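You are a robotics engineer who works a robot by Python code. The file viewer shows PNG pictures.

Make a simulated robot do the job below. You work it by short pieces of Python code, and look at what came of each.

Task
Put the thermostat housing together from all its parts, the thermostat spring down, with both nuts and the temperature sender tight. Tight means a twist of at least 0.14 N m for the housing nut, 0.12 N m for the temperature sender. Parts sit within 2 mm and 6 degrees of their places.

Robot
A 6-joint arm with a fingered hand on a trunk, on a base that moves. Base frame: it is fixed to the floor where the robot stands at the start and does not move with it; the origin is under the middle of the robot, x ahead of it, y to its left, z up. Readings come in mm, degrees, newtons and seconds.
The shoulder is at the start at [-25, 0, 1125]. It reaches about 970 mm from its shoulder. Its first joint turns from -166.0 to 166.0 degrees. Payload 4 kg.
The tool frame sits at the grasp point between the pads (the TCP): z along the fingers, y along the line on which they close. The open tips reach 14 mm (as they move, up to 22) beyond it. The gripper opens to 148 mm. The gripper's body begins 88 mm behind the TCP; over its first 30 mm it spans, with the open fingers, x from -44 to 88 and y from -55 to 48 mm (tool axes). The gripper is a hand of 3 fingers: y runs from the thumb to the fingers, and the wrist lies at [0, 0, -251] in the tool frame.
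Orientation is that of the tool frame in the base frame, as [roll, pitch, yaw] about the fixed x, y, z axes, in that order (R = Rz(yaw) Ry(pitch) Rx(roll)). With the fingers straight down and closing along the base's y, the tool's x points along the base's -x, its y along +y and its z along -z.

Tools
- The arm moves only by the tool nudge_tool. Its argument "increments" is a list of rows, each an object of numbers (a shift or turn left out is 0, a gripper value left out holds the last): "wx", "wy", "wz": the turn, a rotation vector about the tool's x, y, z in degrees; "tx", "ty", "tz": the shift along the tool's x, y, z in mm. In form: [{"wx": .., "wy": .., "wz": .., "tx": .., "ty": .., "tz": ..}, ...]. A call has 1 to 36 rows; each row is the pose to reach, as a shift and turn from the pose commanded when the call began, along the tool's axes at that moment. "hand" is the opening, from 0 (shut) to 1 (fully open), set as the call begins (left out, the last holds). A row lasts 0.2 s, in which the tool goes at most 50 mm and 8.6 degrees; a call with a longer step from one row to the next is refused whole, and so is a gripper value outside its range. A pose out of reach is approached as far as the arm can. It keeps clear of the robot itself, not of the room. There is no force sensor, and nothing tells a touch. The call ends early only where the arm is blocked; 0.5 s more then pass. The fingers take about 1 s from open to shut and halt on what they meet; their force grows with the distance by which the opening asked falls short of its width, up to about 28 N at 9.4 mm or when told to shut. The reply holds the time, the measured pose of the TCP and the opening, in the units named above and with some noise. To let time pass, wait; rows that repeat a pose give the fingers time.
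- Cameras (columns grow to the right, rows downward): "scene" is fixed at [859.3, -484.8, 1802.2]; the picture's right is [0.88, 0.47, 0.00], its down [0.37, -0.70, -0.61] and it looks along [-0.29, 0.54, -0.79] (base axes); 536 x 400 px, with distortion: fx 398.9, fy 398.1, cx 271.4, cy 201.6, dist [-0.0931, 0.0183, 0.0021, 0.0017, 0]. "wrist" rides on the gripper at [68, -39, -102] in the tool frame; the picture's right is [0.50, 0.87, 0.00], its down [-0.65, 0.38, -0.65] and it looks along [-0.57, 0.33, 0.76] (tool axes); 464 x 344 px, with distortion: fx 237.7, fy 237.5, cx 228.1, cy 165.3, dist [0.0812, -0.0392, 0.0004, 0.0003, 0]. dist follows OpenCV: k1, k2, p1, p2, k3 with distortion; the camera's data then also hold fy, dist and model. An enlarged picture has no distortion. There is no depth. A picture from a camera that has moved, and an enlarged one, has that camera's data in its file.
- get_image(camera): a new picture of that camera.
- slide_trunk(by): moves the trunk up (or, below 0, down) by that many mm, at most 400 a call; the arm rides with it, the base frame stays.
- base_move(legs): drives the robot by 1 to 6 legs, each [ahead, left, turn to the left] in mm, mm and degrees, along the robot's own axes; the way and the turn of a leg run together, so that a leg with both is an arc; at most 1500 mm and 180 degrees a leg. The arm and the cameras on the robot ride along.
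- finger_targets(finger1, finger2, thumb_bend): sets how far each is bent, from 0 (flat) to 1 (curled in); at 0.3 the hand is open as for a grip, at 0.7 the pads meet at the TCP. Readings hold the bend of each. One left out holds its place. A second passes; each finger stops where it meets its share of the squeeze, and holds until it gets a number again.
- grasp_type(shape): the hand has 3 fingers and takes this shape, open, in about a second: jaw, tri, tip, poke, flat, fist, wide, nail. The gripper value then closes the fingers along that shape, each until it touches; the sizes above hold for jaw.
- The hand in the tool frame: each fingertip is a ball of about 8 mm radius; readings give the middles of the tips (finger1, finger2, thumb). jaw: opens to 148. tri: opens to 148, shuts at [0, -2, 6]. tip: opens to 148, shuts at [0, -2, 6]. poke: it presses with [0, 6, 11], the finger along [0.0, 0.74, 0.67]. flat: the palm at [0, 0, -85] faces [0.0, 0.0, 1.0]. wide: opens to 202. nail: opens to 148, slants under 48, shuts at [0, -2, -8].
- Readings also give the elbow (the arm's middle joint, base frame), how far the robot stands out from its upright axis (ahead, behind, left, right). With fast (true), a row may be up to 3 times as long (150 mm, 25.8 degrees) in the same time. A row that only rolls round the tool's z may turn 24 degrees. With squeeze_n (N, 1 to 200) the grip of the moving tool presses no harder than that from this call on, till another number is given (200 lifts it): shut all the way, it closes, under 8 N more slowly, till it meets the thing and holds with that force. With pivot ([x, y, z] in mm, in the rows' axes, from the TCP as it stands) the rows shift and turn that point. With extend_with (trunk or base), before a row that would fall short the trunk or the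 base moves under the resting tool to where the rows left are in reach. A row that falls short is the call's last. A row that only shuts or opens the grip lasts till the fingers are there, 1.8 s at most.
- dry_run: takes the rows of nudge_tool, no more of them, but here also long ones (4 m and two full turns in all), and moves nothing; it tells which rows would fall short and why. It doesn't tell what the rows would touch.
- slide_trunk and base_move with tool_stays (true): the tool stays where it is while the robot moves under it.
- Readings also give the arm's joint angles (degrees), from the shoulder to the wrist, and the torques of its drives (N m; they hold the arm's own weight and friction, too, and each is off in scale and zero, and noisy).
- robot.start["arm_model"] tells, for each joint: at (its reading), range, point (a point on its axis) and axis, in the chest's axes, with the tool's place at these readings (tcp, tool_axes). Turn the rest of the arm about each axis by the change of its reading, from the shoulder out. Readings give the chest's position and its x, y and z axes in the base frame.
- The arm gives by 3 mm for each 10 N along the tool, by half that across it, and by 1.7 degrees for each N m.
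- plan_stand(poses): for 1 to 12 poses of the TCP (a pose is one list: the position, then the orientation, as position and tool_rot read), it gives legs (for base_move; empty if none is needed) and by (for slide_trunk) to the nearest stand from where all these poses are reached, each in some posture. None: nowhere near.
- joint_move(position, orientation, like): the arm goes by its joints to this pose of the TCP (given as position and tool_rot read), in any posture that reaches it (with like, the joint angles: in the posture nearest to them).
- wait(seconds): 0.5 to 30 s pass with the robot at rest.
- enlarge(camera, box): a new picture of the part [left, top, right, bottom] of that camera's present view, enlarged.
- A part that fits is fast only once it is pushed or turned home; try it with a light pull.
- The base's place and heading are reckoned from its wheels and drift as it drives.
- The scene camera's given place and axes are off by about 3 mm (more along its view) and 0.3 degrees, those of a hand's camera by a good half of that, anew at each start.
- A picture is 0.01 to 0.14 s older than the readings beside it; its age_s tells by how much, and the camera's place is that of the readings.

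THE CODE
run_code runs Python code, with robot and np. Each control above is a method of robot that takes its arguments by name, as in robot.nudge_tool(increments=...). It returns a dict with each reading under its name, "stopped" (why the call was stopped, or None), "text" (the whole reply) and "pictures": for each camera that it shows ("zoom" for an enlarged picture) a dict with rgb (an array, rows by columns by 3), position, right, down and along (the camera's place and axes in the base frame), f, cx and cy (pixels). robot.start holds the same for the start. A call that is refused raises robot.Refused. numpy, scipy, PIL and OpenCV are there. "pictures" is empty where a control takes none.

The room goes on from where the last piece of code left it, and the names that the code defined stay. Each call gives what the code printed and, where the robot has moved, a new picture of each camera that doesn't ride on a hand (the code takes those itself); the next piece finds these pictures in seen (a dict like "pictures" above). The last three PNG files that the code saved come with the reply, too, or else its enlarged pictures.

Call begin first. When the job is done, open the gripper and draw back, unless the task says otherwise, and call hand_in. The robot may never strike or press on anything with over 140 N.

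Request:
begin()

```text
The code runs in /workdir/runs/start0.
time_s: 0.0
position: [348.9, -216.0, 1147.5]
tool_rot: [180.0, 0.0, 179.9]
opening: 148.0
shape: jaw
bend: [0.3, 0.3, 0.3]
fingertips: [[71.3, 40.9, 5.5], [-70.0, 41.7, 6.0], [0.5, -82.2, 5.3]]
joint angles: [32.9, 2.5, 0.0, 102.2, 4.5, 68.9, -124.3]
joint torques: [-0.28, -12.03, 1.33, -7.02, -0.21, 0.06, -0.07]
elbow: [69.7, -26.7, 1485.2]
trunk travel left (down, up): [-274.0, 43.0]
robot x, y, heading: [-1.5, 0.6, 0.1]
stands out: [432.0, 278.0, 329.0, 307.0]
chest position: [-54.9, 0.5, 1128.4]
chest axes: [[0.9911, 0.0, -0.1329], [0.0, 1.0, 0.0], [0.1329, 0.0, 0.9911]]
at 0 s; pictures: scene
```

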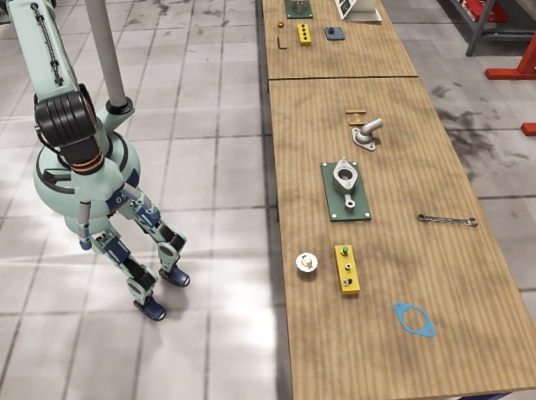

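```python
import json
print(robot.start.keys())
print(robot.start['arm_model'])
print(robot.start['text'])
from PIL import Image
def save(p,name):
    Image.fromarray(p['rgb']).save(name)
r=robot.enlarge(camera='scene',box=[300,95,410,230]); save(r['pictures']['zoom'],'a.png')
print({k:v for k,v in r['pictures']['zoom'].items() if k!='rgb'}, r['pictures']['zoom']['rgb'].shape)
r=robot.enlarge(camera='scene',box=[285,230,385,305]); save(r['pictures']['zoom'],'b.png')
r=robot.enlarge(camera='scene',box=[370,190,500,350]); save(r['pictures']['zoom'],'c.png')
```

```text
dict_keys(['stopped', 'text', 'time_s', 'position', 'tool_rot', 'opening', 'shape', 'bend', 'fingertips', 'joint angles', 'joint torques', 'elbow', 'trunk travel left (down, up)', 'robot x, y, heading', 'stands out', 'chest position', 'chest axes', 'pictures', 'arm_model'])
{'at': [32.93, 2.48, 0.0, 102.21, 4.46, 68.92, -124.3], 'range': [[-164.0, 164.0], [-84.0, 118.0], [0.0, 0.0], [2.0, 147.0], [-164.0, 164.0], [-115.0, 115.0], [-172.0, 172.0]], 'point': [[30.0, 0.0, -167.5], [30.0, 0.0, 0.0], [34.1, -2.6, 112.2], [75.5, -29.4, 372.4], [173.3, -92.8, 381.2], [364.2, -216.4, 321.6], [373.5, -216.4, 252.2]], 'axis': [[0.0, 0.0, -1.0], [0.5435, 0.8394, 0.0], [0.0, 0.0, 0.0], [0.5435, 0.8394, 0.0], [0.812, -0.5258, -0.2535], [0.5585, 0.8261, 0.0753], [0.1336, 0.0, -0.991]], 'slides': [False, False, False, False, False, False, False], 'tcp': [397.6, -216.4, 73.1], 'tool_axes': [[-0.991, -0.0001, -0.1336], [-0.0001, 1.0, 0.0], [0.1336, 0.0, -0.991]]}
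time_s: 0.0
position: [348.9, -216.0, 1147.5]
tool_rot: [180.0, 0.0, 179.9]
opening: 148.0
shape: jaw
bend: [0.3, 0.3, 0.3]
fingertips: [[71.3, 40.9, 5.5], [-70.0, 41.7, 6.0], [0.5, -82.2, 5.3]]
joint angles: [32.9, 2.5, 0.0, 102.2, 4.5, 68.9, -124.3]
joint torques: [-0.28, -12.03, 1.33, -7.02, -0.21, 0.06, -0.07]
elbow: [69.7, -26.7, 1485.2]
trunk travel left (down, up): [-274.0, 43.0]
robot x, y, heading: [-1.5, 0.6, 0.1]
stands out: [432.0, 278.0, 329.0, 307.0]
chest position: [-54.9, 0.5, 1128.4]
chest axes: [[0.9911, 0.0, -0.1329], [0.0, 1.0, 0.0], [0.1329, 0.0, 0.9911]]
{'position': array([ 859.3, -484.8, 1802.2]), 'right': array([0.8827, 0.4699, 0.    ]), 'down': array([ 0.3712, -0.6973, -0.6132]), 'along': array([-0.2882,  0.5413, -0.7899]), 'f': 1147.0, 'cx': 24.1, 'cy': 313.0, 'age_s': 0.05} (396, 536, 3)
at 0 s; pictures: a.png, b.png, c.png
```

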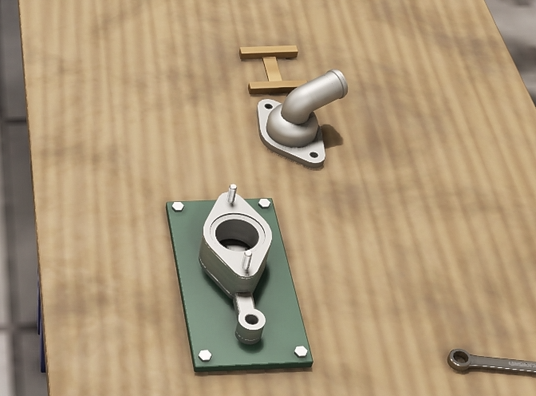

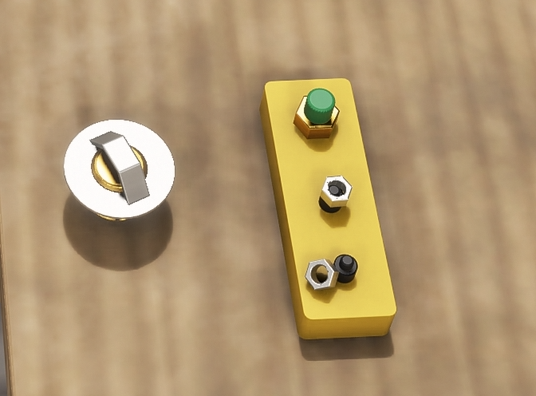

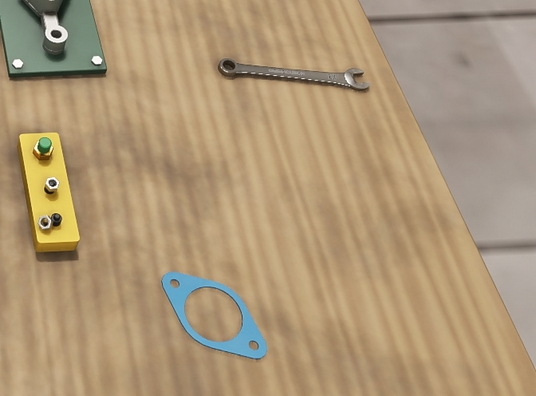

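```python
import cv2
from scipy.spatial.transform import Rotation as Rot
def zoom(cam,box,name):
    r=robot.enlarge(camera=cam,box=box); p=r['pictures']['zoom']; save(p,name); return p
z1=zoom('scene',[315,150,385,225],'a.png')
z2=zoom('scene',[335,100,395,160],'b.png')
w=robot.get_image(camera='wrist'); print(w['text']); save(w['pictures']['wrist'],'c.png')
print({k:v for k,v in w['pictures']['wrist'].items() if k!='rgb'})
print({k:v for k,v in robot.start['pictures']['scene'].items() if k!='rgb'})
```

```text
taken
{'position': array([ 282.7, -256.5, 1249.3]), 'right': array([-4.996e-01,  8.663e-01,  8.000e-04]), 'down': array([0.6552, 0.3773, 0.6545]), 'along': array([ 0.5667,  0.3275, -0.7561]), 'f': 237.7, 'cx': 228.1, 'cy': 165.3, 'fy': 237.5, 'dist': array([ 0.0812, -0.0392,  0.0004,  0.0003,  0.    ]), 'model': 'radial', 'age_s': 0.039}
{'position': array([ 859.3, -484.8, 1802.2]), 'right': array([0.8827, 0.4699, 0.    ]), 'down': array([ 0.3712, -0.6973, -0.6132]), 'along': array([-0.2882,  0.5413, -0.7899]), 'f': 398.9, 'cx': 271.4, 'cy': 201.6, 'fy': 398.1, 'dist': array([-0.0931,  0.0183,  0.0021,  0.0017,  0.    ]), 'model': 'radial', 'age_s': 0.05}
at 0 s; pictures: a.png, b.png, c.png
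```

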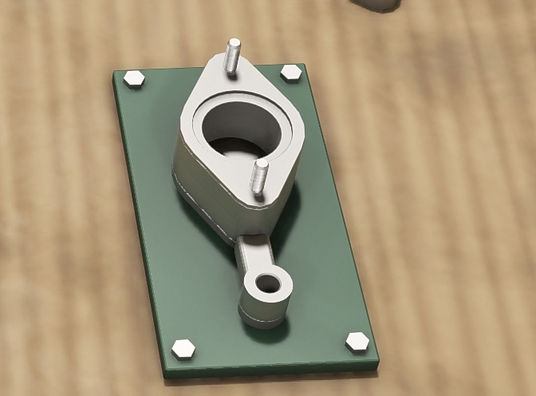

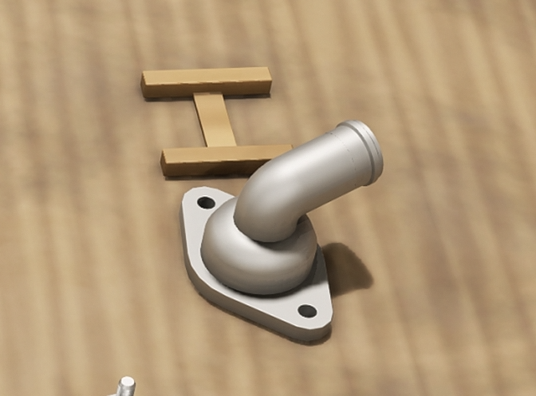

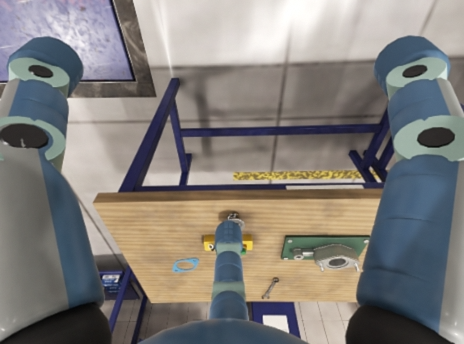

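```python
def Kd(p):
    K=np.array([[p['f'],0,p['cx']],[0,p.get('fy',p['f']),p['cy']],[0,0,1.]]); d=np.array(p.get('dist',np.zeros(5)),float)
    return K,d
def Rc(p): return np.array([p['right'],p['down'],p['along']],float)
def ray(p,uv):
    K,d=Kd(p); n=cv2.undistortPoints(np.array([[uv]],float),K,d)[0,0]
    v=Rc(p).T@np.array([n[0],n[1],1]); return np.array(p['position'],float),v/np.linalg.norm(v)
def onz(p,uv,z):
    o,v=ray(p,uv); return o+v*(z-o[2])/v[2]
def proj(p,X):
    K,d=Kd(p); X=np.atleast_2d(np.array(X,float)); c=(X-p['position'])@Rc(p).T
    return cv2.projectPoints(c,np.zeros(3),np.zeros(3),K,d)[0][:,0]
def tri(obs):
    A=np.zeros((3,3));b=np.zeros(3);rs=[]
    for p,uv in obs:
        o,v=ray(p,uv);M=np.eye(3)-np.outer(v,v);A+=M;b+=M@o;rs.append((o,M))
    X=np.linalg.solve(A,b); return X,[round(float(np.linalg.norm(M@(X-o))),2) for o,M in rs]
np.set_printoptions(precision=2,suppress=True)
S=robot.start['pictures']['scene']; W=w['pictures']['wrist']
print(tri([(S,(414,320)),(W,(186,265))]))
print(tri([(S,(420,217)),(W,(276,279))]))
zw=zoom('wrist',[160,190,380,310],'a.png')
```

```text
(array([997.2 ,  -3.02, 872.73]), [3.52, 3.52])
(array([925.69, 302.63, 877.  ]), [1.22, 1.22])
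at 0 s; pictures: a.png
```

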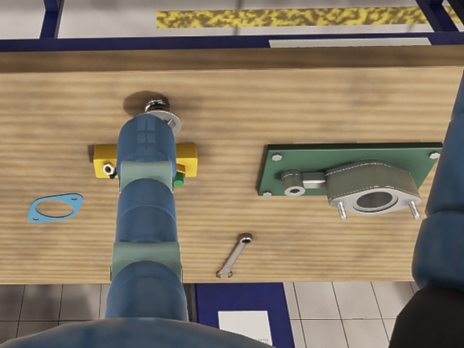

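```python
for n,uv,z in [('tbl near-left',(293,399),875),('tbl far-left',(269,79),875),('tbl far right',(418,77),875),('tbl near right',(535,355),875),('edge',(281,240),875),
 ('gasket',(414,320),875),('wr ring',(420,217),878),('wr open',(473,222),878),('thermo',(306,263),905),('sender',(345,251),910),('nut1',(348,267),910),('nut2',(344,282),895),
 ('housing',(345,177),930),('boss',(350,204),905),('cover',(364,139),885),('H',(356,117),880),('plate1',(321,163),885),('plate2',(357,162),885),('plate3',(371,219),885),('plate4',(330,221),885)]:
    print(n,onz(S,uv,z))
```

```text
tbl near-left [ 815.4  -304.05  875.  ]
tbl far-left [225.76 684.61 875.  ]
tbl far right [740.65 985.6  875.  ]
tbl near right [1282.48   38.73  875.  ]
edge [606.88  45.2  875.  ]
gasket [996.94  -8.13 875.  ]
wr ring [925.92 300.25 878.  ]
wr open [1069.24  356.23  878.  ]
thermo [702.91  -3.65 905.  ]
sender [778.27  72.97 910.  ]
nut1 [802.42  32.8  910.  ]
nut2 [808.22  -2.83 895.  ]
housing [687.7  294.23 930.  ]
boss [733.12 227.45 905.  ]
cover [672.88 523.75 885.  ]
H [608.34 623.7  880.  ]
plate1 [590.12 353.74 885.  ]
plate2 [689.23 412.06 885.  ]
plate3 [802.53 221.14 885.  ]
plate4 [702.37 160.11 885.  ]
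at 0 s; pictures: none, as the robot has not moved
```

```python
import time
poses=[[997,-8,885,180,0,211],[673,524,900,180,0,211],[688,294,940,180,0,211],[703,-4,900,180,0,211],[688,294,1050,180,0,211]]
r=robot.plan_stand(poses=poses); print(r['text'])
z=zoom('scene',[0,0,300,330],'a.png')
```

```text
legs: [[450.0, 0.0, 0.0]]
by: 0.0
at 0 s; pictures: scene, a.png
```

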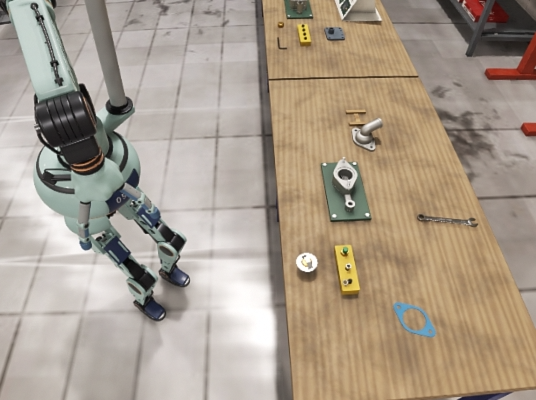

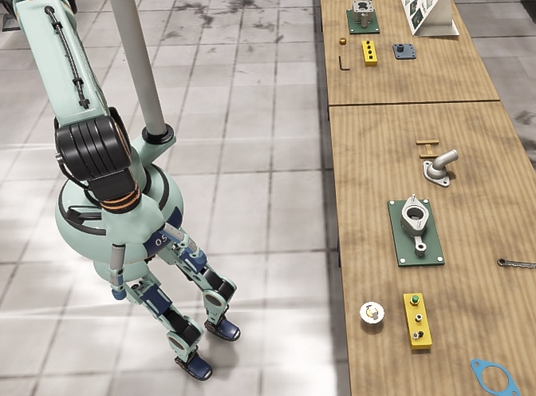

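```python
TA=np.radians(30.8); RT=Rot.from_euler('z',TA).as_matrix()   # table->base
def toT(v): return RT.T@np.array(v,float)
def picT(p):
    q=dict(p)
    for k in ('position','right','down','along'): q[k]=toT(p[k])
    return q
last={}
def upd(r):
    global last
    if 'position' in r: last=r
    if r.get('stopped'): print('STOPPED:',r['stopped'])
    return r
def pose(r=None):
    r=r or last
    return toT(r['position']), RT.T@Rot.from_euler('xyz',r['tool_rot'],degrees=True).as_matrix()
def st(r=None):
    r=r or last; p,R=pose(r)
    print('t',r['time_s'],'pos',p,'rpy',Rot.from_matrix(R).as_euler('xyz',degrees=True),'open',r['opening'],r['shape'],'bend',r['bend'],'q',r['joint angles'])
def zoom(cam,box,name=None):
    r=robot.enlarge(camera=cam,box=[float(b) for b in box]); p=picT(r['pictures']['zoom'])
    if name: save(p,name)
    return p
def snap(cam,name=None):
    r=robot.get_image(camera=cam); p=picT(r['pictures'][cam])
    if name: save(p,name)
    return p
ST=picT(S)
r=upd(robot.base_move(legs=[[0,0,30.7]])); print(r['text']); st()
```

```text
time_s: 1.7
position: [410.4, -20.7, 1148.6]
tool_rot: [-179.9, 0.0, -151.0]
opening: 148.0
shape: jaw
bend: [0.3, 0.3, 0.3]
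fingertips: [[71.3, 40.9, 5.5], [-70.0, 41.7, 6.0], [0.5, -82.2, 5.3]]
joint angles: [32.9, 2.5, 0.0, 102.2, 4.4, 68.9, -124.2]
joint torques: [-0.05, -12.1, 1.19, -7.03, -0.14, -0.01, -0.11]
elbow: [75.2, 7.8, 1488.4]
trunk travel left (down, up): [-274.0, 43.0]
robot x, y, heading: [-0.8, -2.9, 29.0]
stands out: [432.0, 278.0, 329.0, 307.0]
chest position: [-46.8, -26.6, 1128.4]
chest axes: [[0.8669, 0.4805, -0.1329], [-0.4848, 0.8746, 0.0002], [0.1164, 0.0643, 0.9911]]
t 1.7 pos [ 341.92 -227.92 1148.6 ] rpy [-179.9    0.   178.2] open 148.0 jaw bend [0.3, 0.3, 0.3] q [32.9, 2.5, 0.0, 102.2, 4.4, 68.9, -124.2]
at 2 s; pictures: scene
```

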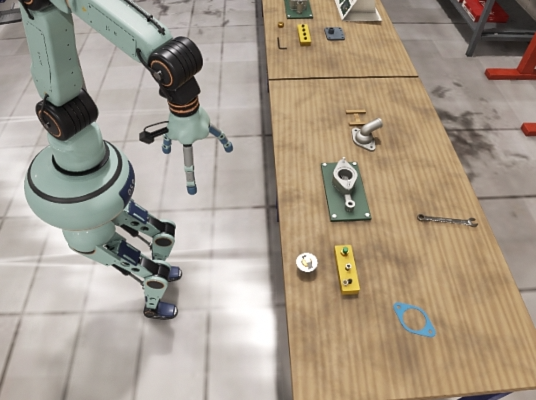

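```python
z=zoom('scene',[10,120,230,330],'a.png')
def onb(p,uv,b):
    o,v=ray(p,uv); return o+v*(b-o[1])/v[1]
for uv in [(178,312),(165,285),(168,270)]:
    for b in (-80,-120): print(uv,onb(ST,uv,b))
print(onb(ST,(134,185),0), onb(ST,(25,185),0))
w2=snap('wrist','b.png')
```

```text
(178, 312) [ 69.65 -80.   -51.82]
(178, 312) [  91.3 -120.    43.7]
(165, 285) [ 70.12 -80.   245.57]
(165, 285) [  91.75 -120.    325.76]
(168, 270) [110.87 -80.   378.02]
(168, 270) [ 130.39 -120.    451.39]
[ 79.83   0.   815.41] [-280.92    0.    839.43]
at 2 s; pictures: a.png, b.png
```

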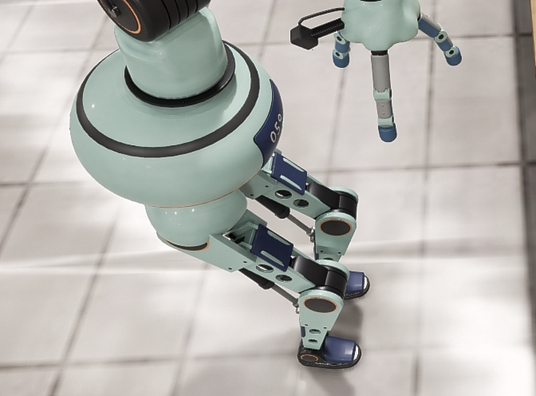

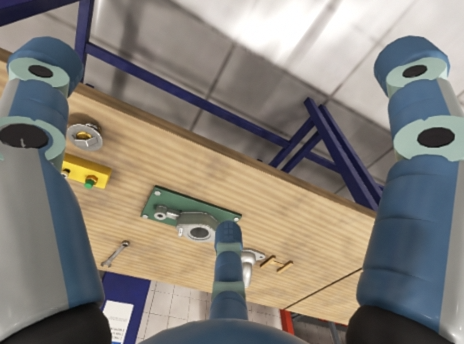

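```python
r=upd(robot.base_move(legs=[[0,-190,0],[305,0,0]])); print(r['text']); st()
w3=snap('wrist','b.png')
```

```text
time_s: 6.0
position: [766.8, -41.9, 1149.0]
tool_rot: [-180.0, 0.1, -151.3]
opening: 148.0
shape: jaw
bend: [0.3, 0.3, 0.3]
fingertips: [[71.3, 40.9, 5.5], [-70.0, 41.7, 6.0], [0.5, -82.2, 5.3]]
joint angles: [32.9, 2.5, 0.0, 102.2, 4.5, 68.9, -124.3]
joint torques: [-0.45, -11.41, 1.1, -6.82, -0.28, 0.01, -0.03]
elbow: [431.0, -12.0, 1486.4]
trunk travel left (down, up): [-274.0, 43.0]
robot x, y, heading: [356.5, -20.6, 29.0]
stands out: [433.0, 278.0, 329.0, 307.0]
chest position: [308.4, -46.8, 1129.7]
chest axes: [[0.8687, 0.4771, -0.1333], [-0.4814, 0.8765, 0.0], [0.1169, 0.0642, 0.9911]]
t 6.0 pos [ 637.2  -428.62 1149.  ] rpy [-180.     0.1  177.9] open 148.0 jaw bend [0.3, 0.3, 0.3] q [32.9, 2.5, 0.0, 102.2, 4.5, 68.9, -124.3]
at 6 s; pictures: scene, b.png
```

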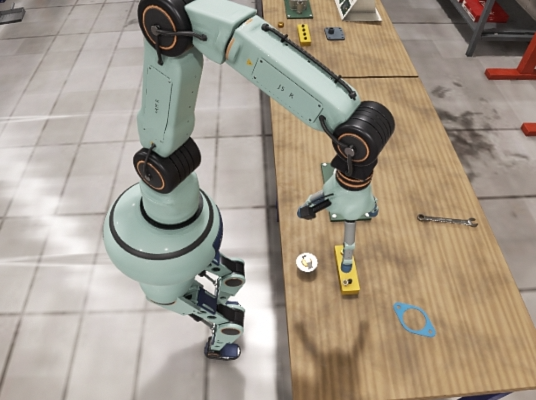

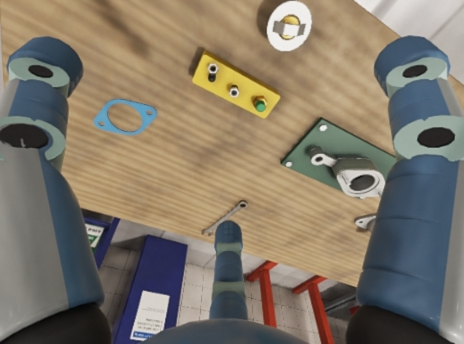

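```python
for i in range(5):
    r=upd(robot.wait(seconds=0.5)); print(r['position'],r['tool_rot'],r['chest position'],r['robot x, y, heading'])
def hand(v,sq=None,n=1):
    kw=dict(increments=[{'tx':0}]*n,hand=float(v))
    if sq is not None: kw['squeeze_n']=sq
    return upd(robot.nudge_tool(**kw))
for shp in ['tip','nail','tri']:
    r=upd(robot.grasp_type(shape=shp)); print(shp,r['opening'],r['fingertips'])
    for v in [0.5,0.32,0.2,0.13,0.08,0.0]:
        r=hand(v); print('  ',v,r['time_s'],r['opening'],r['bend'],r['fingertips'],list(r['pictures'].keys()))
        if v==0.13: snap('wrist',shp+'.png')
```

```text
[766.8, -41.9, 1149.0] [-180.0, 0.1, -151.3] [308.3, -46.8, 1129.7] [356.8, -20.4, 29.0]
[766.7, -41.9, 1149.0] [-180.0, 0.1, -151.3] [308.3, -46.9, 1129.7] [356.8, -20.4, 29.0]
[766.7, -41.9, 1149.0] [-180.0, 0.1, -151.3] [308.3, -46.9, 1129.7] [356.8, -20.4, 29.0]
[766.7, -41.9, 1149.0] [-180.0, 0.1, -151.3] [308.3, -46.9, 1129.7] [356.8, -20.4, 29.0]
[766.7, -41.9, 1149.0] [-180.0, 0.1, -151.3] [308.3, -46.9, 1129.7] [356.8, -20.4, 29.0]
tip 148.0 [[71.3, 40.9, 5.5], [-70.0, 41.7, 6.0], [0.5, -82.2, 5.3]]
   0.5 11.6 74.2 [0.5, 0.5, 0.5] [[39.0, 22.0, 5.3], [-39.3, 22.2, 5.2], [-0.8, -44.8, 5.9]] []
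   0.32 12.9 46.2 [0.57, 0.57, 0.57] [[27.1, 16.4, 4.9], [-27.4, 16.0, 6.3], [0.3, -31.0, 5.6]] []
   0.2 14.2 30.4 [0.63, 0.63, 0.62] [[17.6, 11.4, 5.7], [-17.8, 10.7, 4.9], [0.1, -21.8, 4.8]] []
   0.13 15.1 18.9 [0.7, 0.7, 0.65] [[9.5, 5.9, 2.7], [-10.1, 5.4, 2.9], [0.6, -14.1, 4.5]] []
   0.08 16.2 12.6 [0.72, 0.72, 0.67] [[6.3, 3.3, 2.0], [-6.7, 2.9, 2.0], [-0.8, -8.6, 3.0]] []
   0.0 17.3 0.0 [0.71, 0.71, 0.7] [[4.8, 2.8, 5.7], [-4.5, 3.4, 6.2], [0.3, -6.2, 5.0]] []
nail 139.3 [[65.8, 38.2, 8.0], [-67.2, 38.1, 7.2], [0.0, -75.8, 8.4]]
   0.5 20.5 73.4 [0.5, 0.5, 0.5] [[39.0, 21.9, 6.0], [-38.5, 21.5, 5.8], [0.0, -45.4, 7.2]] []
   0.32 22.0 48.2 [0.61, 0.62, 0.49] [[27.2, 15.0, -7.8], [-27.4, 16.4, -9.0], [0.4, -31.3, -7.8]] []
   0.2 23.4 29.4 [0.68, 0.67, 0.55] [[19.2, 10.6, -7.7], [-19.0, 11.3, -7.8], [-0.7, -22.9, -8.1]] []
   0.13 24.4 18.7 [0.71, 0.71, 0.58] [[15.4, 7.6, -7.9], [-15.2, 9.5, -7.9], [0.1, -17.0, -8.5]] []
   0.08 25.5 11.4 [0.74, 0.74, 0.61] [[9.1, 6.0, -10.5], [-10.4, 5.9, -10.0], [0.0, -11.5, -9.4]] []
   0.0 26.4 0.0 [0.74, 0.74, 0.64] [[5.7, 3.0, -6.5], [-6.2, 3.4, -7.4], [-0.6, -7.3, -7.2]] []
tri 143.4 [[63.8, 36.7, 7.2], [-64.0, 36.5, 7.9], [0.6, -78.5, 6.3]]
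   0.5 29.3 73.5 [0.51, 0.5, 0.5] [[38.7, 22.5, 5.6], [-38.3, 22.4, 5.4], [-0.3, -44.8, 5.4]] []
   0.32 30.4 45.8 [0.58, 0.57, 0.58] [[26.7, 14.8, 6.2], [-27.0, 15.9, 6.2], [-0.5, -31.5, 5.6]] []
   0.2 31.7 29.0 [0.64, 0.64, 0.62] [[18.0, 9.9, 5.5], [-16.7, 9.1, 5.0], [-0.2, -21.3, 4.2]] []
   0.13 32.9 19.4 [0.68, 0.68, 0.65] [[12.0, 6.9, 4.1], [-12.6, 6.7, 3.9], [-0.1, -15.8, 5.4]] []
   0.08 33.7 13.1 [0.69, 0.69, 0.66] [[10.3, 5.7, 4.7], [-10.2, 5.7, 4.2], [0.6, -12.7, 4.5]] []
   0.0 34.8 0.3 [0.71, 0.71, 0.7] [[4.1, 3.1, 5.7], [-4.9, 3.1, 5.8], [0.4, -5.8, 6.3]] []
at 35 s; pictures: scene, tip.png, nail.png, tri.png
```

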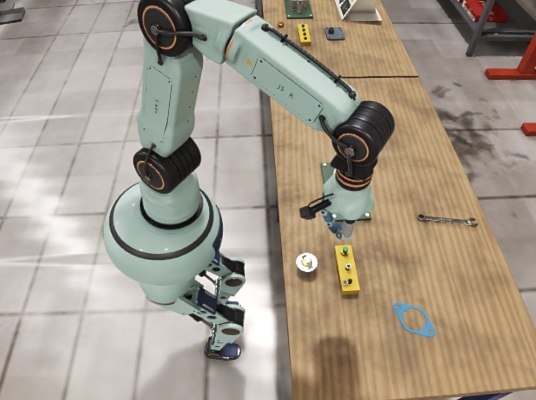

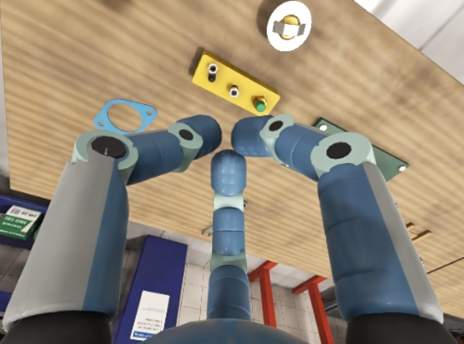

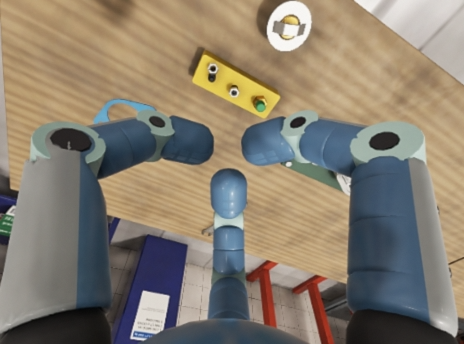

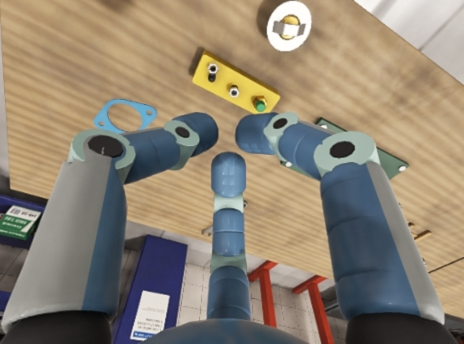

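```python
r=upd(robot.grasp_type(shape='jaw')); hand(1.0)
cmd=list(pose())
def Rdown(psi): return Rot.from_euler('z',psi,degrees=True).as_matrix()@np.diag([1.,-1,-1])
def yaw_of(R): return np.degrees(np.arctan2(R[1,0],R[0,0]))
psi_now=[yaw_of(cmd[1])%360]
def rows_for(path,p0,R0):
    rows=[]
    for p,R in path:
        t=R0.T@(np.array(p)-p0); w=Rot.from_matrix(R0.T@R).as_rotvec(degrees=True)
        rows.append(dict(tx=float(t[0]),ty=float(t[1]),tz=float(t[2]),wx=float(w[0]),wy=float(w[1]),wz=float(w[2])))
    return rows
def run_path(path,hand=None,sq=None,dry=False):
    global cmd
    r=None; i=0
    while i<len(path):
        j=i+1
        while j<len(path) and j-i<36 and np.degrees(Rot.from_matrix(cmd[1].T@path[j][1]).magnitude())<170: j+=1
        kw=dict(increments=rows_for(path[i:j],cmd[0],cmd[1]))
        if hand is not None: kw['hand']=float(hand)
        if sq is not None: kw['squeeze_n']=sq
        r=upd(robot.nudge_tool(**kw))
        if r['stopped']:
            print(r['text']); cmd=list(pose()); raise RuntimeError('stopped')
        cmd=[np.array(path[j-1][0],float),path[j-1][1]]; i=j
    return r
def go(p=None,psi=None,tilt=None,v=35,wv=8,hand=None,sq=None,hold=0):
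    # psi is unwrapped yaw (table frame); tilt = world rotvec (deg) applied to the down pose
    p0,R0=cmd; p1=np.array(p if p is not None else p0,float)
    ps0=psi_now[0]; ps1=ps0 if psi is None else psi
    t0=Rot.from_matrix(R0@Rdown(ps0).T).as_rotvec(degrees=True); t1=np.zeros(3) if tilt is None else np.array(tilt,float)
    n=int(max(1,np.ceil(np.linalg.norm(p1-p0)/v),np.ceil(np.hypot(ps1-ps0,np.linalg.norm(t1-t0))/wv)))
    path=[(p0+(p1-p0)*k/n,Rot.from_rotvec(t0+(t1-t0)*k/n,degrees=True).as_matrix()@Rdown(ps0+(ps1-ps0)*k/n)) for k in range(1,n+1)]
    path+= [path[-1]]*hold
    try: r=run_path(path,hand,sq)
    except RuntimeError:
        y=yaw_of(cmd[1]); psi_now[0]=y+360*round(((ps0+ps1)/2-y)/360); raise
    psi_now[0]=ps1
    return r
def err():
    p,R=pose(); return p-cmd[0], Rot.from_matrix(R@cmd[1].T).as_rotvec(degrees=True)
go([741,-110,1060],150); st(); print(err())
wA=snap('wrist','a.png')
```

```text
t 38.9 pos [ 738.99 -109.43 1059.2 ] rpy [-179.8   -0.2  150.3] open 147.0 jaw bend [0.3, 0.3, 0.3] q [-13.7, 13.0, 0.0, 101.7, -2.2, 58.2, -47.5]
(array([-2.01,  0.57, -0.8 ]), array([-0.07,  0.27,  0.3 ]))
at 39 s; pictures: scene, a.png
```

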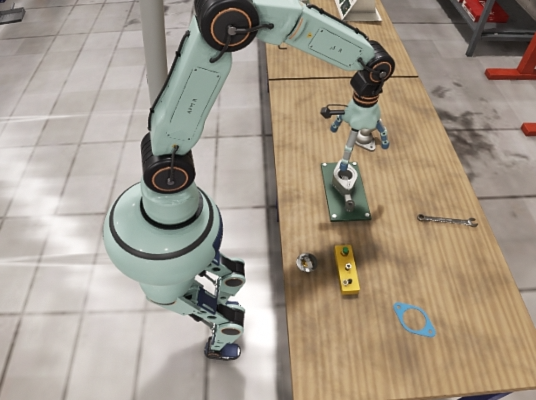

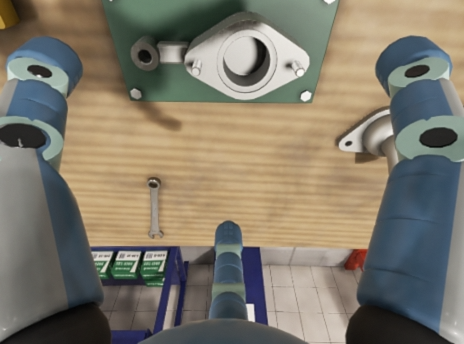

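```python
def zoom_at(cam,X,half,name=None,ref=None):
    p=ref if ref is not None else (ST if cam=='scene' else snap('wrist'))
    u,v=proj(p,X)[0]; Wd,Ht=(536,400) if cam=='scene' else (464,344)
    hw=half; hh=half*Ht/Wd
    u=np.clip(u,hw,Wd-hw); v=np.clip(v,hh,Ht-hh)
    return zoom(cam,[u-hw,v-hh,u+hw,v+hh],name)
zoom('scene',[285,230,385,305],'a.png')
H={}
go([705,-105,1020],150); st(); print(err())
H['150']=zoom_at('wrist',[741,-120,930],135,'b.png')
go([741,-80,1020],80); st(); print(err())
H['80']=zoom_at('wrist',[741,-120,930],135,'c.png')
```

```text
t 39.7 pos [ 704.78 -103.94 1019.5 ] rpy [-179.9   -0.1  150.4] open 147.0 jaw bend [0.3, 0.3, 0.3] q [-15.2, 11.6, 0.0, 111.7, -2.7, 49.4, -45.5]
(array([-0.22,  1.06, -0.5 ]), array([-0.04,  0.14,  0.4 ]))
t 41.9 pos [ 740.83  -78.62 1019.5 ] rpy [-179.7   -0.3   79.9] open 147.0 jaw bend [0.3, 0.3, 0.3] q [-17.0, 17.0, 0.0, 103.1, -2.4, 52.9, 26.4]
(array([-0.17,  1.38, -0.5 ]), array([ 0.35,  0.24, -0.1 ]))
at 42 s; pictures: scene, a.png, b.png, c.png
```

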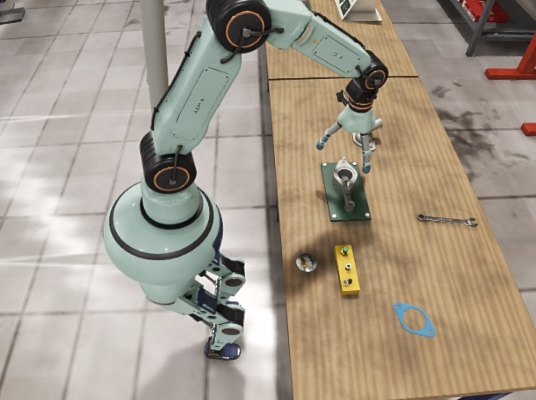

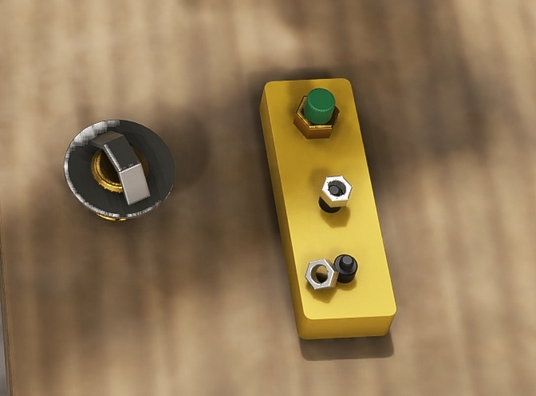

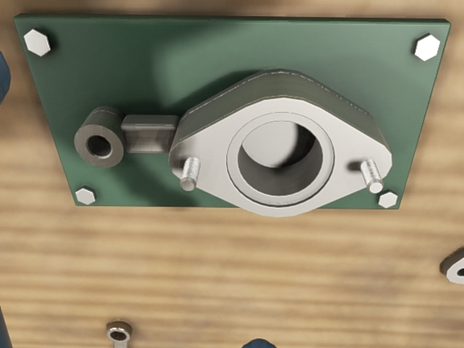

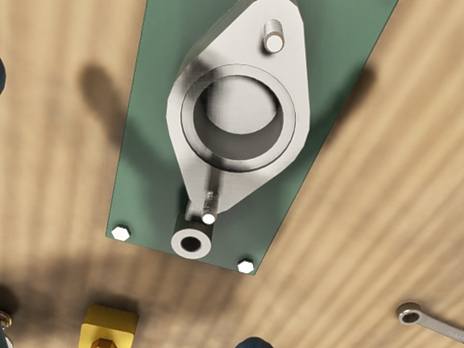

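```python
z1T=picT(z1)
F={'studR':[(H['150'],(188,185)),(H['80'],(208,218)),(z1T,(262,163))],
   'studL':[(H['150'],(376,187)),(H['80'],(274,44)),(z1T,(235,43))],
   'boss':[(H['150'],(99,146)),(H['80'],(190,243.5)),(z1T,(268,283))],
   'boltNR':[(H['150'],(37,42)),(H['80'],(121,233)),(z1T,(183,348))],
   'boltFR':[(H['150'],(85,197)),(H['80'],(246,267)),(z1T,(357,341))]}
for k,o in F.items():
    print(k,'wrist only',tri(o[:2]),'all',tri(o))
```

```text
studR wrist only (array([ 735.83, -138.88,  950.11]), [0.52, 0.52]) all (array([ 737.83, -137.24,  953.46]), [3.49, 2.92, 5.96])
studL wrist only (array([736.52, -48.69, 950.44]), [0.22, 0.22]) all (array([738.31, -48.07, 953.58]), [3.28, 2.37, 5.33])
boss wrist only (array([ 735.2 , -192.2 ,  912.74]), [0.53, 0.53]) all (array([ 737.29, -189.88,  916.81]), [3.68, 3.09, 6.35])
boltNR wrist only (array([ 688.43, -219.25,  890.23]), [0.43, 0.43]) all (array([ 690.73, -215.03,  896.88]), [3.97, 2.59, 5.79])
boltFR wrist only (array([ 783.35, -219.16,  891.95]), [0.48, 0.48]) all (array([ 784.55, -216.36,  896.35]), [3.55, 2.89, 6.07])
at 42 s; pictures: none, as the robot has not moved
```

```python
P0={'studR':[735.8,-138.9,950.2],'studL':[736.5,-48.7,950.4],'boss':[735.2,-192.2,912.7],'bore':[736.1,-93.8,926],
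    'bNR':[688.4,-219.2,891],'bFR':[783.4,-219.2,891],'bNL':[689,-44,891],'bFL':[784,-44,891]}
CAL=[]
def calview(keys=P0):
    upd(robot.wait(seconds=0.5))
    full=snap('wrist'); d={'full':full,'pose':pose(),'q':last['joint angles'],'z':{}}
    for k,X in keys.items():
        c=Rc(full)@(np.array(X)-full['position'])
        if c[2]<30: continue
        u,v=proj(full,X)[0]
        if 95<u<365 and 10<v<300 or (10<u<454 and 8<v<32):
            d['z'][k]=zoom_at('wrist',X,39 if k!='bore' else 70,None,full)
    CAL.append(d); return d
def montage(ims,name,cols=3,scale=1.0,labels=None):
    ims=[i['rgb'] if isinstance(i,dict) else i for i in ims]
    h=max(i.shape[0] for i in ims); w_=max(i.shape[1] for i in ims); rows=(len(ims)+cols-1)//cols
    M=np.zeros((rows*h,cols*w_,3),np.uint8)
    for n,i in enumerate(ims):
        i=np.ascontiguousarray(i).copy()
        if labels: cv2.putText(i,str(labels[n]),(4,18),0,0.6,(255,0,0),2)
        M[n//cols*h:n//cols*h+i.shape[0],n%cols*w_:n%cols*w_+i.shape[1]]=i
    if scale!=1: M=cv2.resize(M,None,fx=scale,fy=scale,interpolation=cv2.INTER_AREA if scale<1 else cv2.INTER_CUBIC)
    Image.fromarray(M).save(name)
t0=time.time()
for psi in [60,10,-40,105,150,195,240]:
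    ph=np.radians(psi+30); c=np.array([736,-130,1015.])+40*np.array([np.cos(ph),np.sin(ph),0])
    go(c,psi); d=calview(); print(psi,list(d['z'].keys()),err(),last['joint angles'])
print(time.time()-t0)
montage([d['full'] for d in CAL],'a.png',4,0.7)
```

```text
60 ['studR', 'studL', 'boss', 'bore', 'bNR', 'bFR', 'bNL', 'bFL'] (array([-1.47,  0.81, -0.2 ]), array([-0.01, -0.22,  0.1 ])) [-16.1, 16.2, 0.0, 105.2, -2.9, 51.1, 45.7]
10 ['studR', 'studL', 'boss', 'bore', 'bNR', 'bFR', 'bNL'] (array([-0.81,  0.04,  0.2 ]), array([0.06, 0.21, 0.1 ])) [-13.4, 19.8, 0.0, 99.3, -2.1, 53.7, 92.4]
-40 ['studR', 'studL', 'boss', 'bore', 'bNR', 'bFR', 'bNL', 'bFL'] (array([-2.35,  1.05, -0.7 ]), array([ 0.1 ,  0.43, -0.1 ])) [-9.5, 20.2, 0.0, 98.4, -1.4, 54.1, 138.2]
105 ['studR', 'studL', 'boss', 'bore', 'bNR', 'bFR', 'bFL'] (array([-0.97,  1.26,  0.8 ]), array([ 0.03, -0.1 ,  0.  ])) [-15.3, 12.4, 0.0, 111.5, -2.5, 48.7, -0.1]
150 ['studR', 'studL', 'boss', 'bore', 'bNR', 'bFR', 'bNL', 'bFL'] (array([-0.8 , -0.94, -1.7 ]), array([ 0.07, -0.27,  0.1 ])) [-11.8, 10.1, 0.0, 114.9, -2.1, 47.5, -48.9]
195 ['studR', 'studL', 'boss', 'bore', 'bFR', 'bNL', 'bFL'] (array([-1.76, -0.72,  0.4 ]), array([-0.03,  0.1 , -0.1 ])) [-7.7, 11.1, 0.0, 113.1, -1.3, 48.3, -98.6]
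240 ['studR', 'studL', 'boss', 'bore', 'bNL', 'bFL'] (array([-1.86,  0.48, -1.2 ]), array([ 0.04, -0.14,  0.1 ])) [-5.9, 14.4, 0.0, 107.8, -1.0, 50.0, -145.6]
44.957003116607666
at 59 s; pictures: scene, a.png
```

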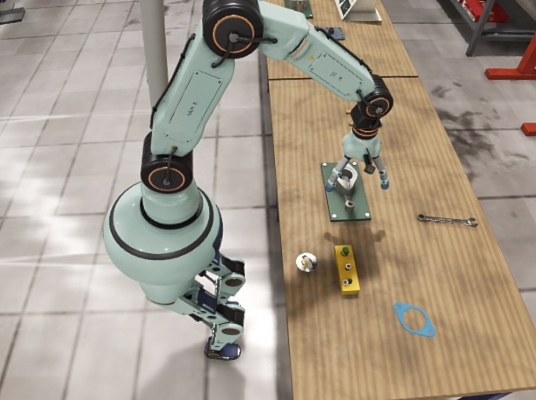

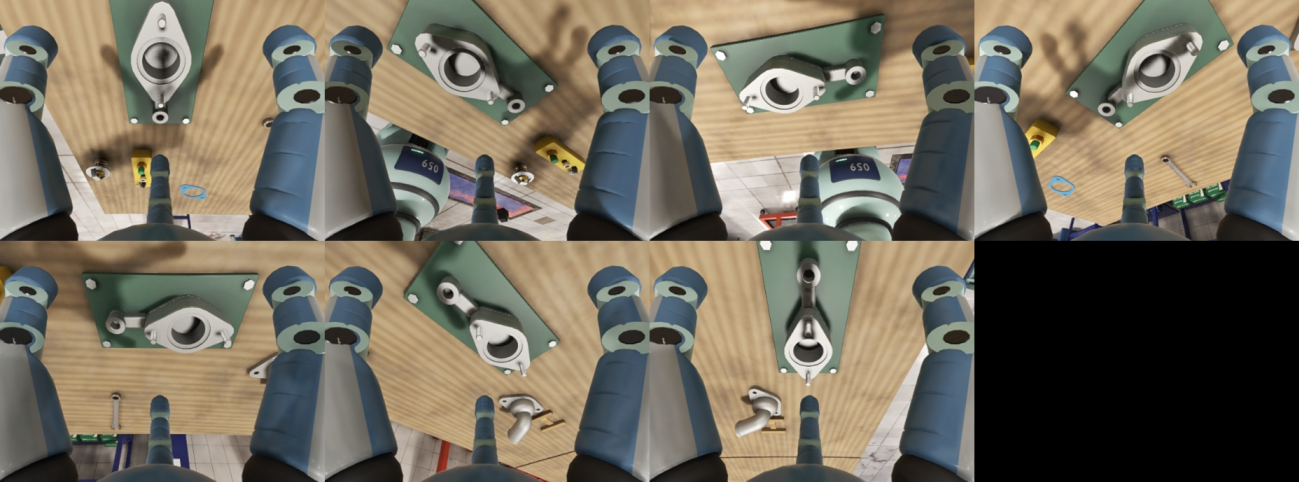

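```python
def mark(p,Xs,col=(255,0,0),im=None):
    im=np.ascontiguousarray(p['rgb']).copy() if im is None else im
    for u,v in proj(p,Xs):
        if abs(u)<5000 and abs(v)<5000: cv2.drawMarker(im,(int(round(u)),int(round(v))),col,cv2.MARKER_CROSS,9,1)
    return im
montage([mark(d['z']['studR'],P0['studR']) for d in CAL],'a.png',4,0.75)
montage([mark(d['z']['boss'],P0['boss']) for d in CAL],'b.png',4,0.75)
montage([mark(d['z']['bore'],P0['bore']) for d in CAL],'c.png',4,0.75)
print(CAL[0]['z']['boss']['f'],CAL[0]['z']['boss']['rgb'].shape)
```

```text
1416.6 (348, 464, 3)
at 59 s; pictures: a.png, b.png, c.png
```

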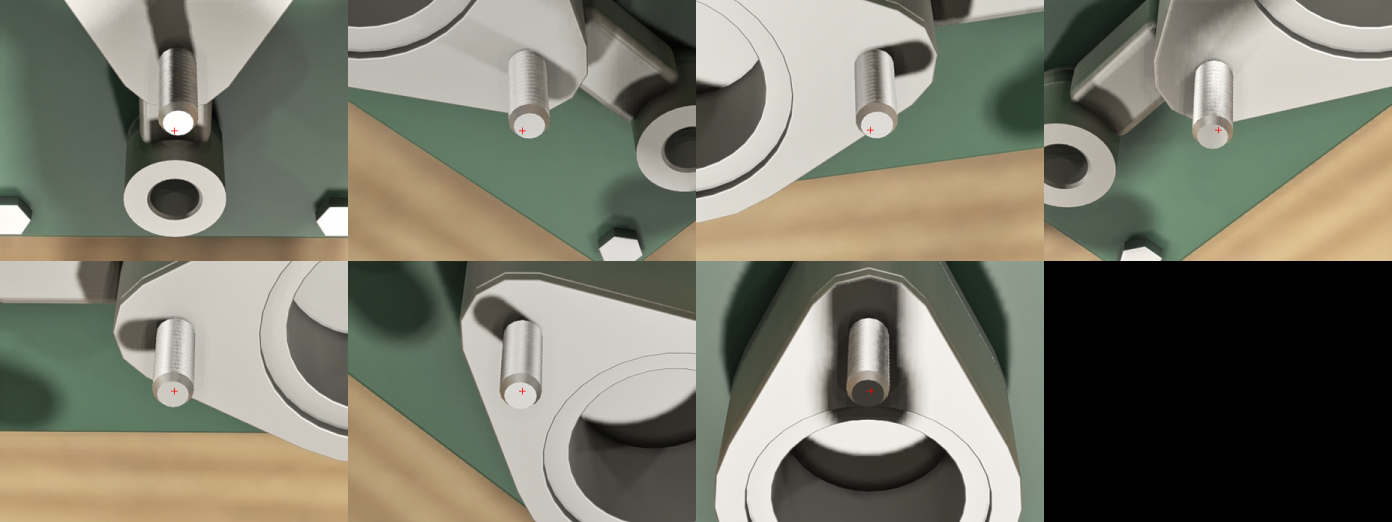

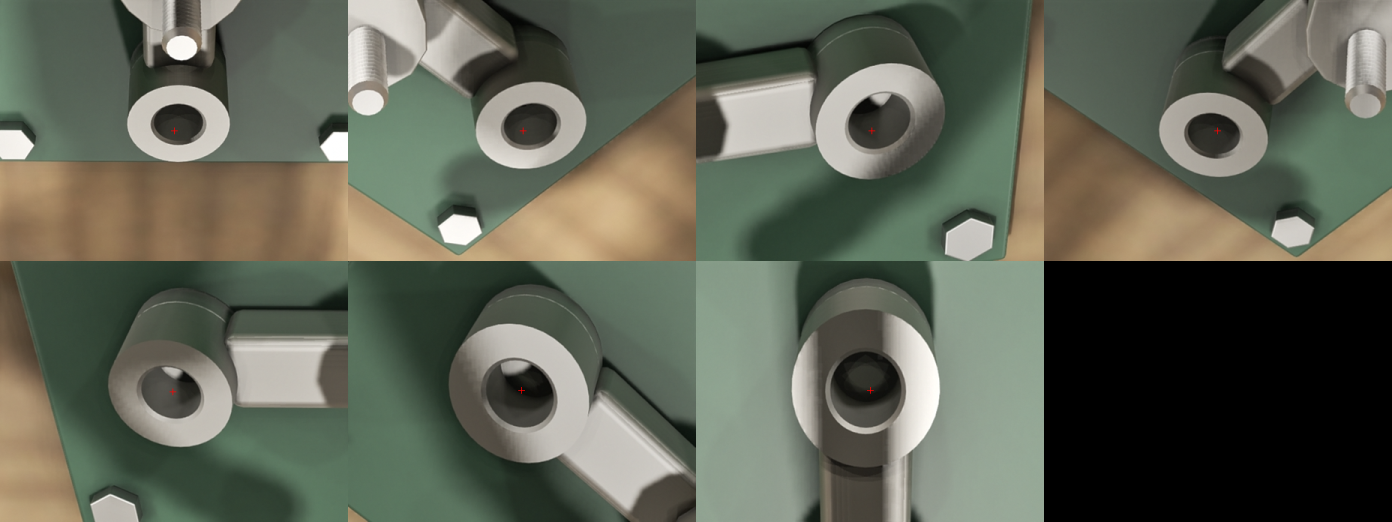

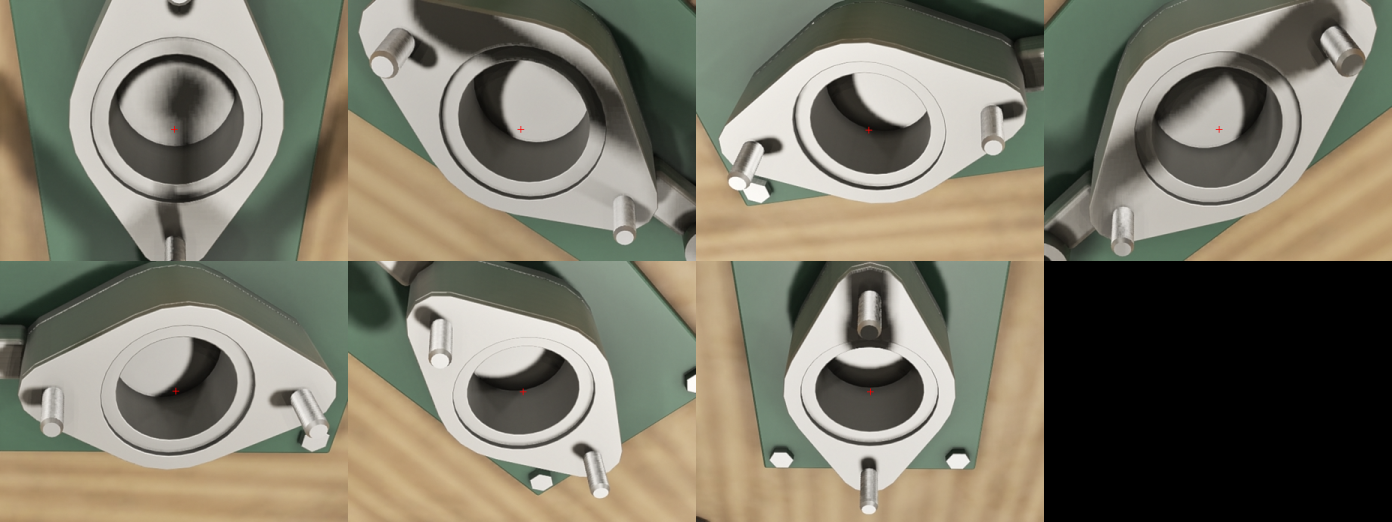

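```python
from scipy import ndimage as ndi, optimize as opt
def ortho(p,C,half,res=0.1,R=None):
    # image: columns = -b (right), rows = -a (down) ; top view as the robot sees it
    n=int(2*half/res)+1; g=(np.arange(n)-n//2)*res
    U,V=np.meshgrid(g,g); R=np.eye(3) if R is None else R
    X=np.array(C,float)+(-V.ravel())[:,None]*R[:,0]+(-U.ravel())[:,None]*R[:,1]
    uv=fproj(p,X).astype(np.float32)
    return cv2.remap(np.ascontiguousarray(p['rgb']),uv[:,0].reshape(n,n),uv[:,1].reshape(n,n),cv2.INTER_CUBIC)
def fproj(p,X):
    c=(np.atleast_2d(X)-p['position'])@Rc(p).T; x=c[:,0]/c[:,2]; y=c[:,1]/c[:,2]
    d=p.get('dist')
    if d is not None:
        r2=x*x+y*y; k=1+d[0]*r2+d[1]*r2*r2
        x,y=x*k+2*d[2]*x*y+d[3]*(r2+2*x*x), y*k+d[2]*(r2+2*y*y)+2*d[3]*x*y
    return np.c_[p['f']*x+p['cx'],p.get('fy',p['f'])*y+p['cy']]
proj=lambda p,X: fproj(p,np.array(X,float))
def fitcircle(p,C,r,search=3,dr=0.6,res=0.1,sign=0,arc=None):
    half=r+search+dr+1.5; im=ortho(p,C,half,res).astype(np.float32); n=im.shape[0]
    g=np.log(im.mean(2)+15); g=ndi.gaussian_filter(g,1.2); gy,gx=np.gradient(g)
    th=np.linspace(0,2*np.pi,120,endpoint=False) if arc is None else np.radians(np.linspace(arc[0],arc[1],90))
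    cs,sn=np.cos(th),np.sin(th)
    def score(u,v,rr):
        x=n//2+(np.asarray(u)[...,None]+rr*cs)/res; y=n//2+(np.asarray(v)[...,None]+rr*sn)/res
        d=ndi.map_coordinates(gx,[y,x],order=1)*cs+ndi.map_coordinates(gy,[y,x],order=1)*sn
        d=np.abs(d) if sign==0 else np.maximum(d*sign,0)
        return np.sqrt(d).mean(-1)
    gs=np.arange(-search,search+.01,0.15); U,V=np.meshgrid(gs,gs); best=(-1,)
    for rr in np.arange(r-dr,r+dr+.01,0.15):
        s=score(U,V,rr); i=np.unravel_index(s.argmax(),s.shape)
        if s[i]>best[0]: best=(s[i],U[i],V[i],rr)
    o=opt.minimize(lambda x:-score(x[0],x[1],x[2]),best[1:],method='Nelder-Mead',options=dict(xatol=.005,fatol=1e-6,initial_simplex=np.array(best[1:])+np.vstack([np.zeros(3),np.eye(3)*.1])))
    u,v,rr=o.x; X=np.array(C,float)+[-v,-u,0]
    vis=np.clip(im,0,255).astype(np.uint8)
    for t in th[::5]: cv2.circle(vis,(int(round(n//2+(u+rr*np.cos(t))/res)),int(round(n//2+(v+rr*np.sin(t))/res))),1,(255,0,0),-1)
    return X,rr,-o.fun,vis
OBS=[]; vis={}
for k,r,dr in [('studR',2.9,.3),('studL',2.9,.3),('boss',12,1.5),('bore',22,2.5)]:
    vis[k]=[]
    for i,d in enumerate(CAL):
        X,rr,s,v=fitcircle(d['z'][k],P0[k],r,search=3 if k!='bore' else 4,dr=dr,res=0.06 if 'stud' in k else 0.12 if k=='boss' else 0.2)
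        print(k,i,X,round(rr,2),round(s,3)); vis[k].append(cv2.resize(v,(250,250))); OBS.append((i,k,d['z'][k],proj(d['z'][k],X)[0],rr))
montage(sum(vis.values(),[]),'a.png',7,0.85)
```

```text
studR 0 [ 736.53 -137.09  950.2 ] 3.05 0.453
studR 1 [ 737.48 -139.2   950.2 ] 3.02 0.351
studR 2 [ 736.77 -140.29  950.2 ] 3.03 0.341
studR 3 [ 736.05 -140.77  950.2 ] 3.02 0.269
studR 4 [ 736.51 -139.18  950.2 ] 3.03 0.296
studR 5 [ 736.73 -138.47  950.2 ] 3.01 0.297
studR 6 [ 736.22 -138.37  950.2 ] 2.97 0.334
studL 0 [737.05 -47.26 950.4 ] 2.99 0.391
studL 1 [738.1  -48.67 950.4 ] 3.01 0.358
studL 2 [737.46 -49.68 950.4 ] 3.03 0.317
studL 3 [736.73 -49.74 950.4 ] 3.05 0.206
studL 4 [736.85 -47.98 950.4 ] 3.03 0.216
studL 5 [737.14 -48.   950.4 ] 3.02 0.251
studL 6 [736.6  -48.07 950.4 ] 3.04 0.27
boss 0 [ 736.3  -190.08  912.7 ] 13.02 0.485
boss 1 [ 737.17 -192.65  912.7 ] 13.11 0.462
boss 2 [ 736.51 -193.89  912.7 ] 13.14 0.42
boss 3 [ 735.62 -194.13  912.7 ] 13.16 0.449
boss 4 [ 736.1 -192.9  912.7] 13.19 0.375
boss 5 [ 736.43 -191.89  912.7 ] 13.11 0.413
boss 6 [ 735.96 -191.95  912.7 ] 13.14 0.375
bore 0 [736.74 -92.06 926.  ] 22.02 0.555
bore 1 [737.95 -93.86 926.  ] 22.17 0.49
bore 2 [737.28 -94.97 926.  ] 22.14 0.434
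bore 3 [736.15 -95.08 926.  ] 22.24 0.483
bore 4 [736.2  -93.79 926.  ] 22.37 0.427
bore 5 [736.68 -93.56 926.  ] 22.25 0.42
bore 6 [736.39 -93.52 926.  ] 22.19 0.512
at 59 s; pictures: a.png
```

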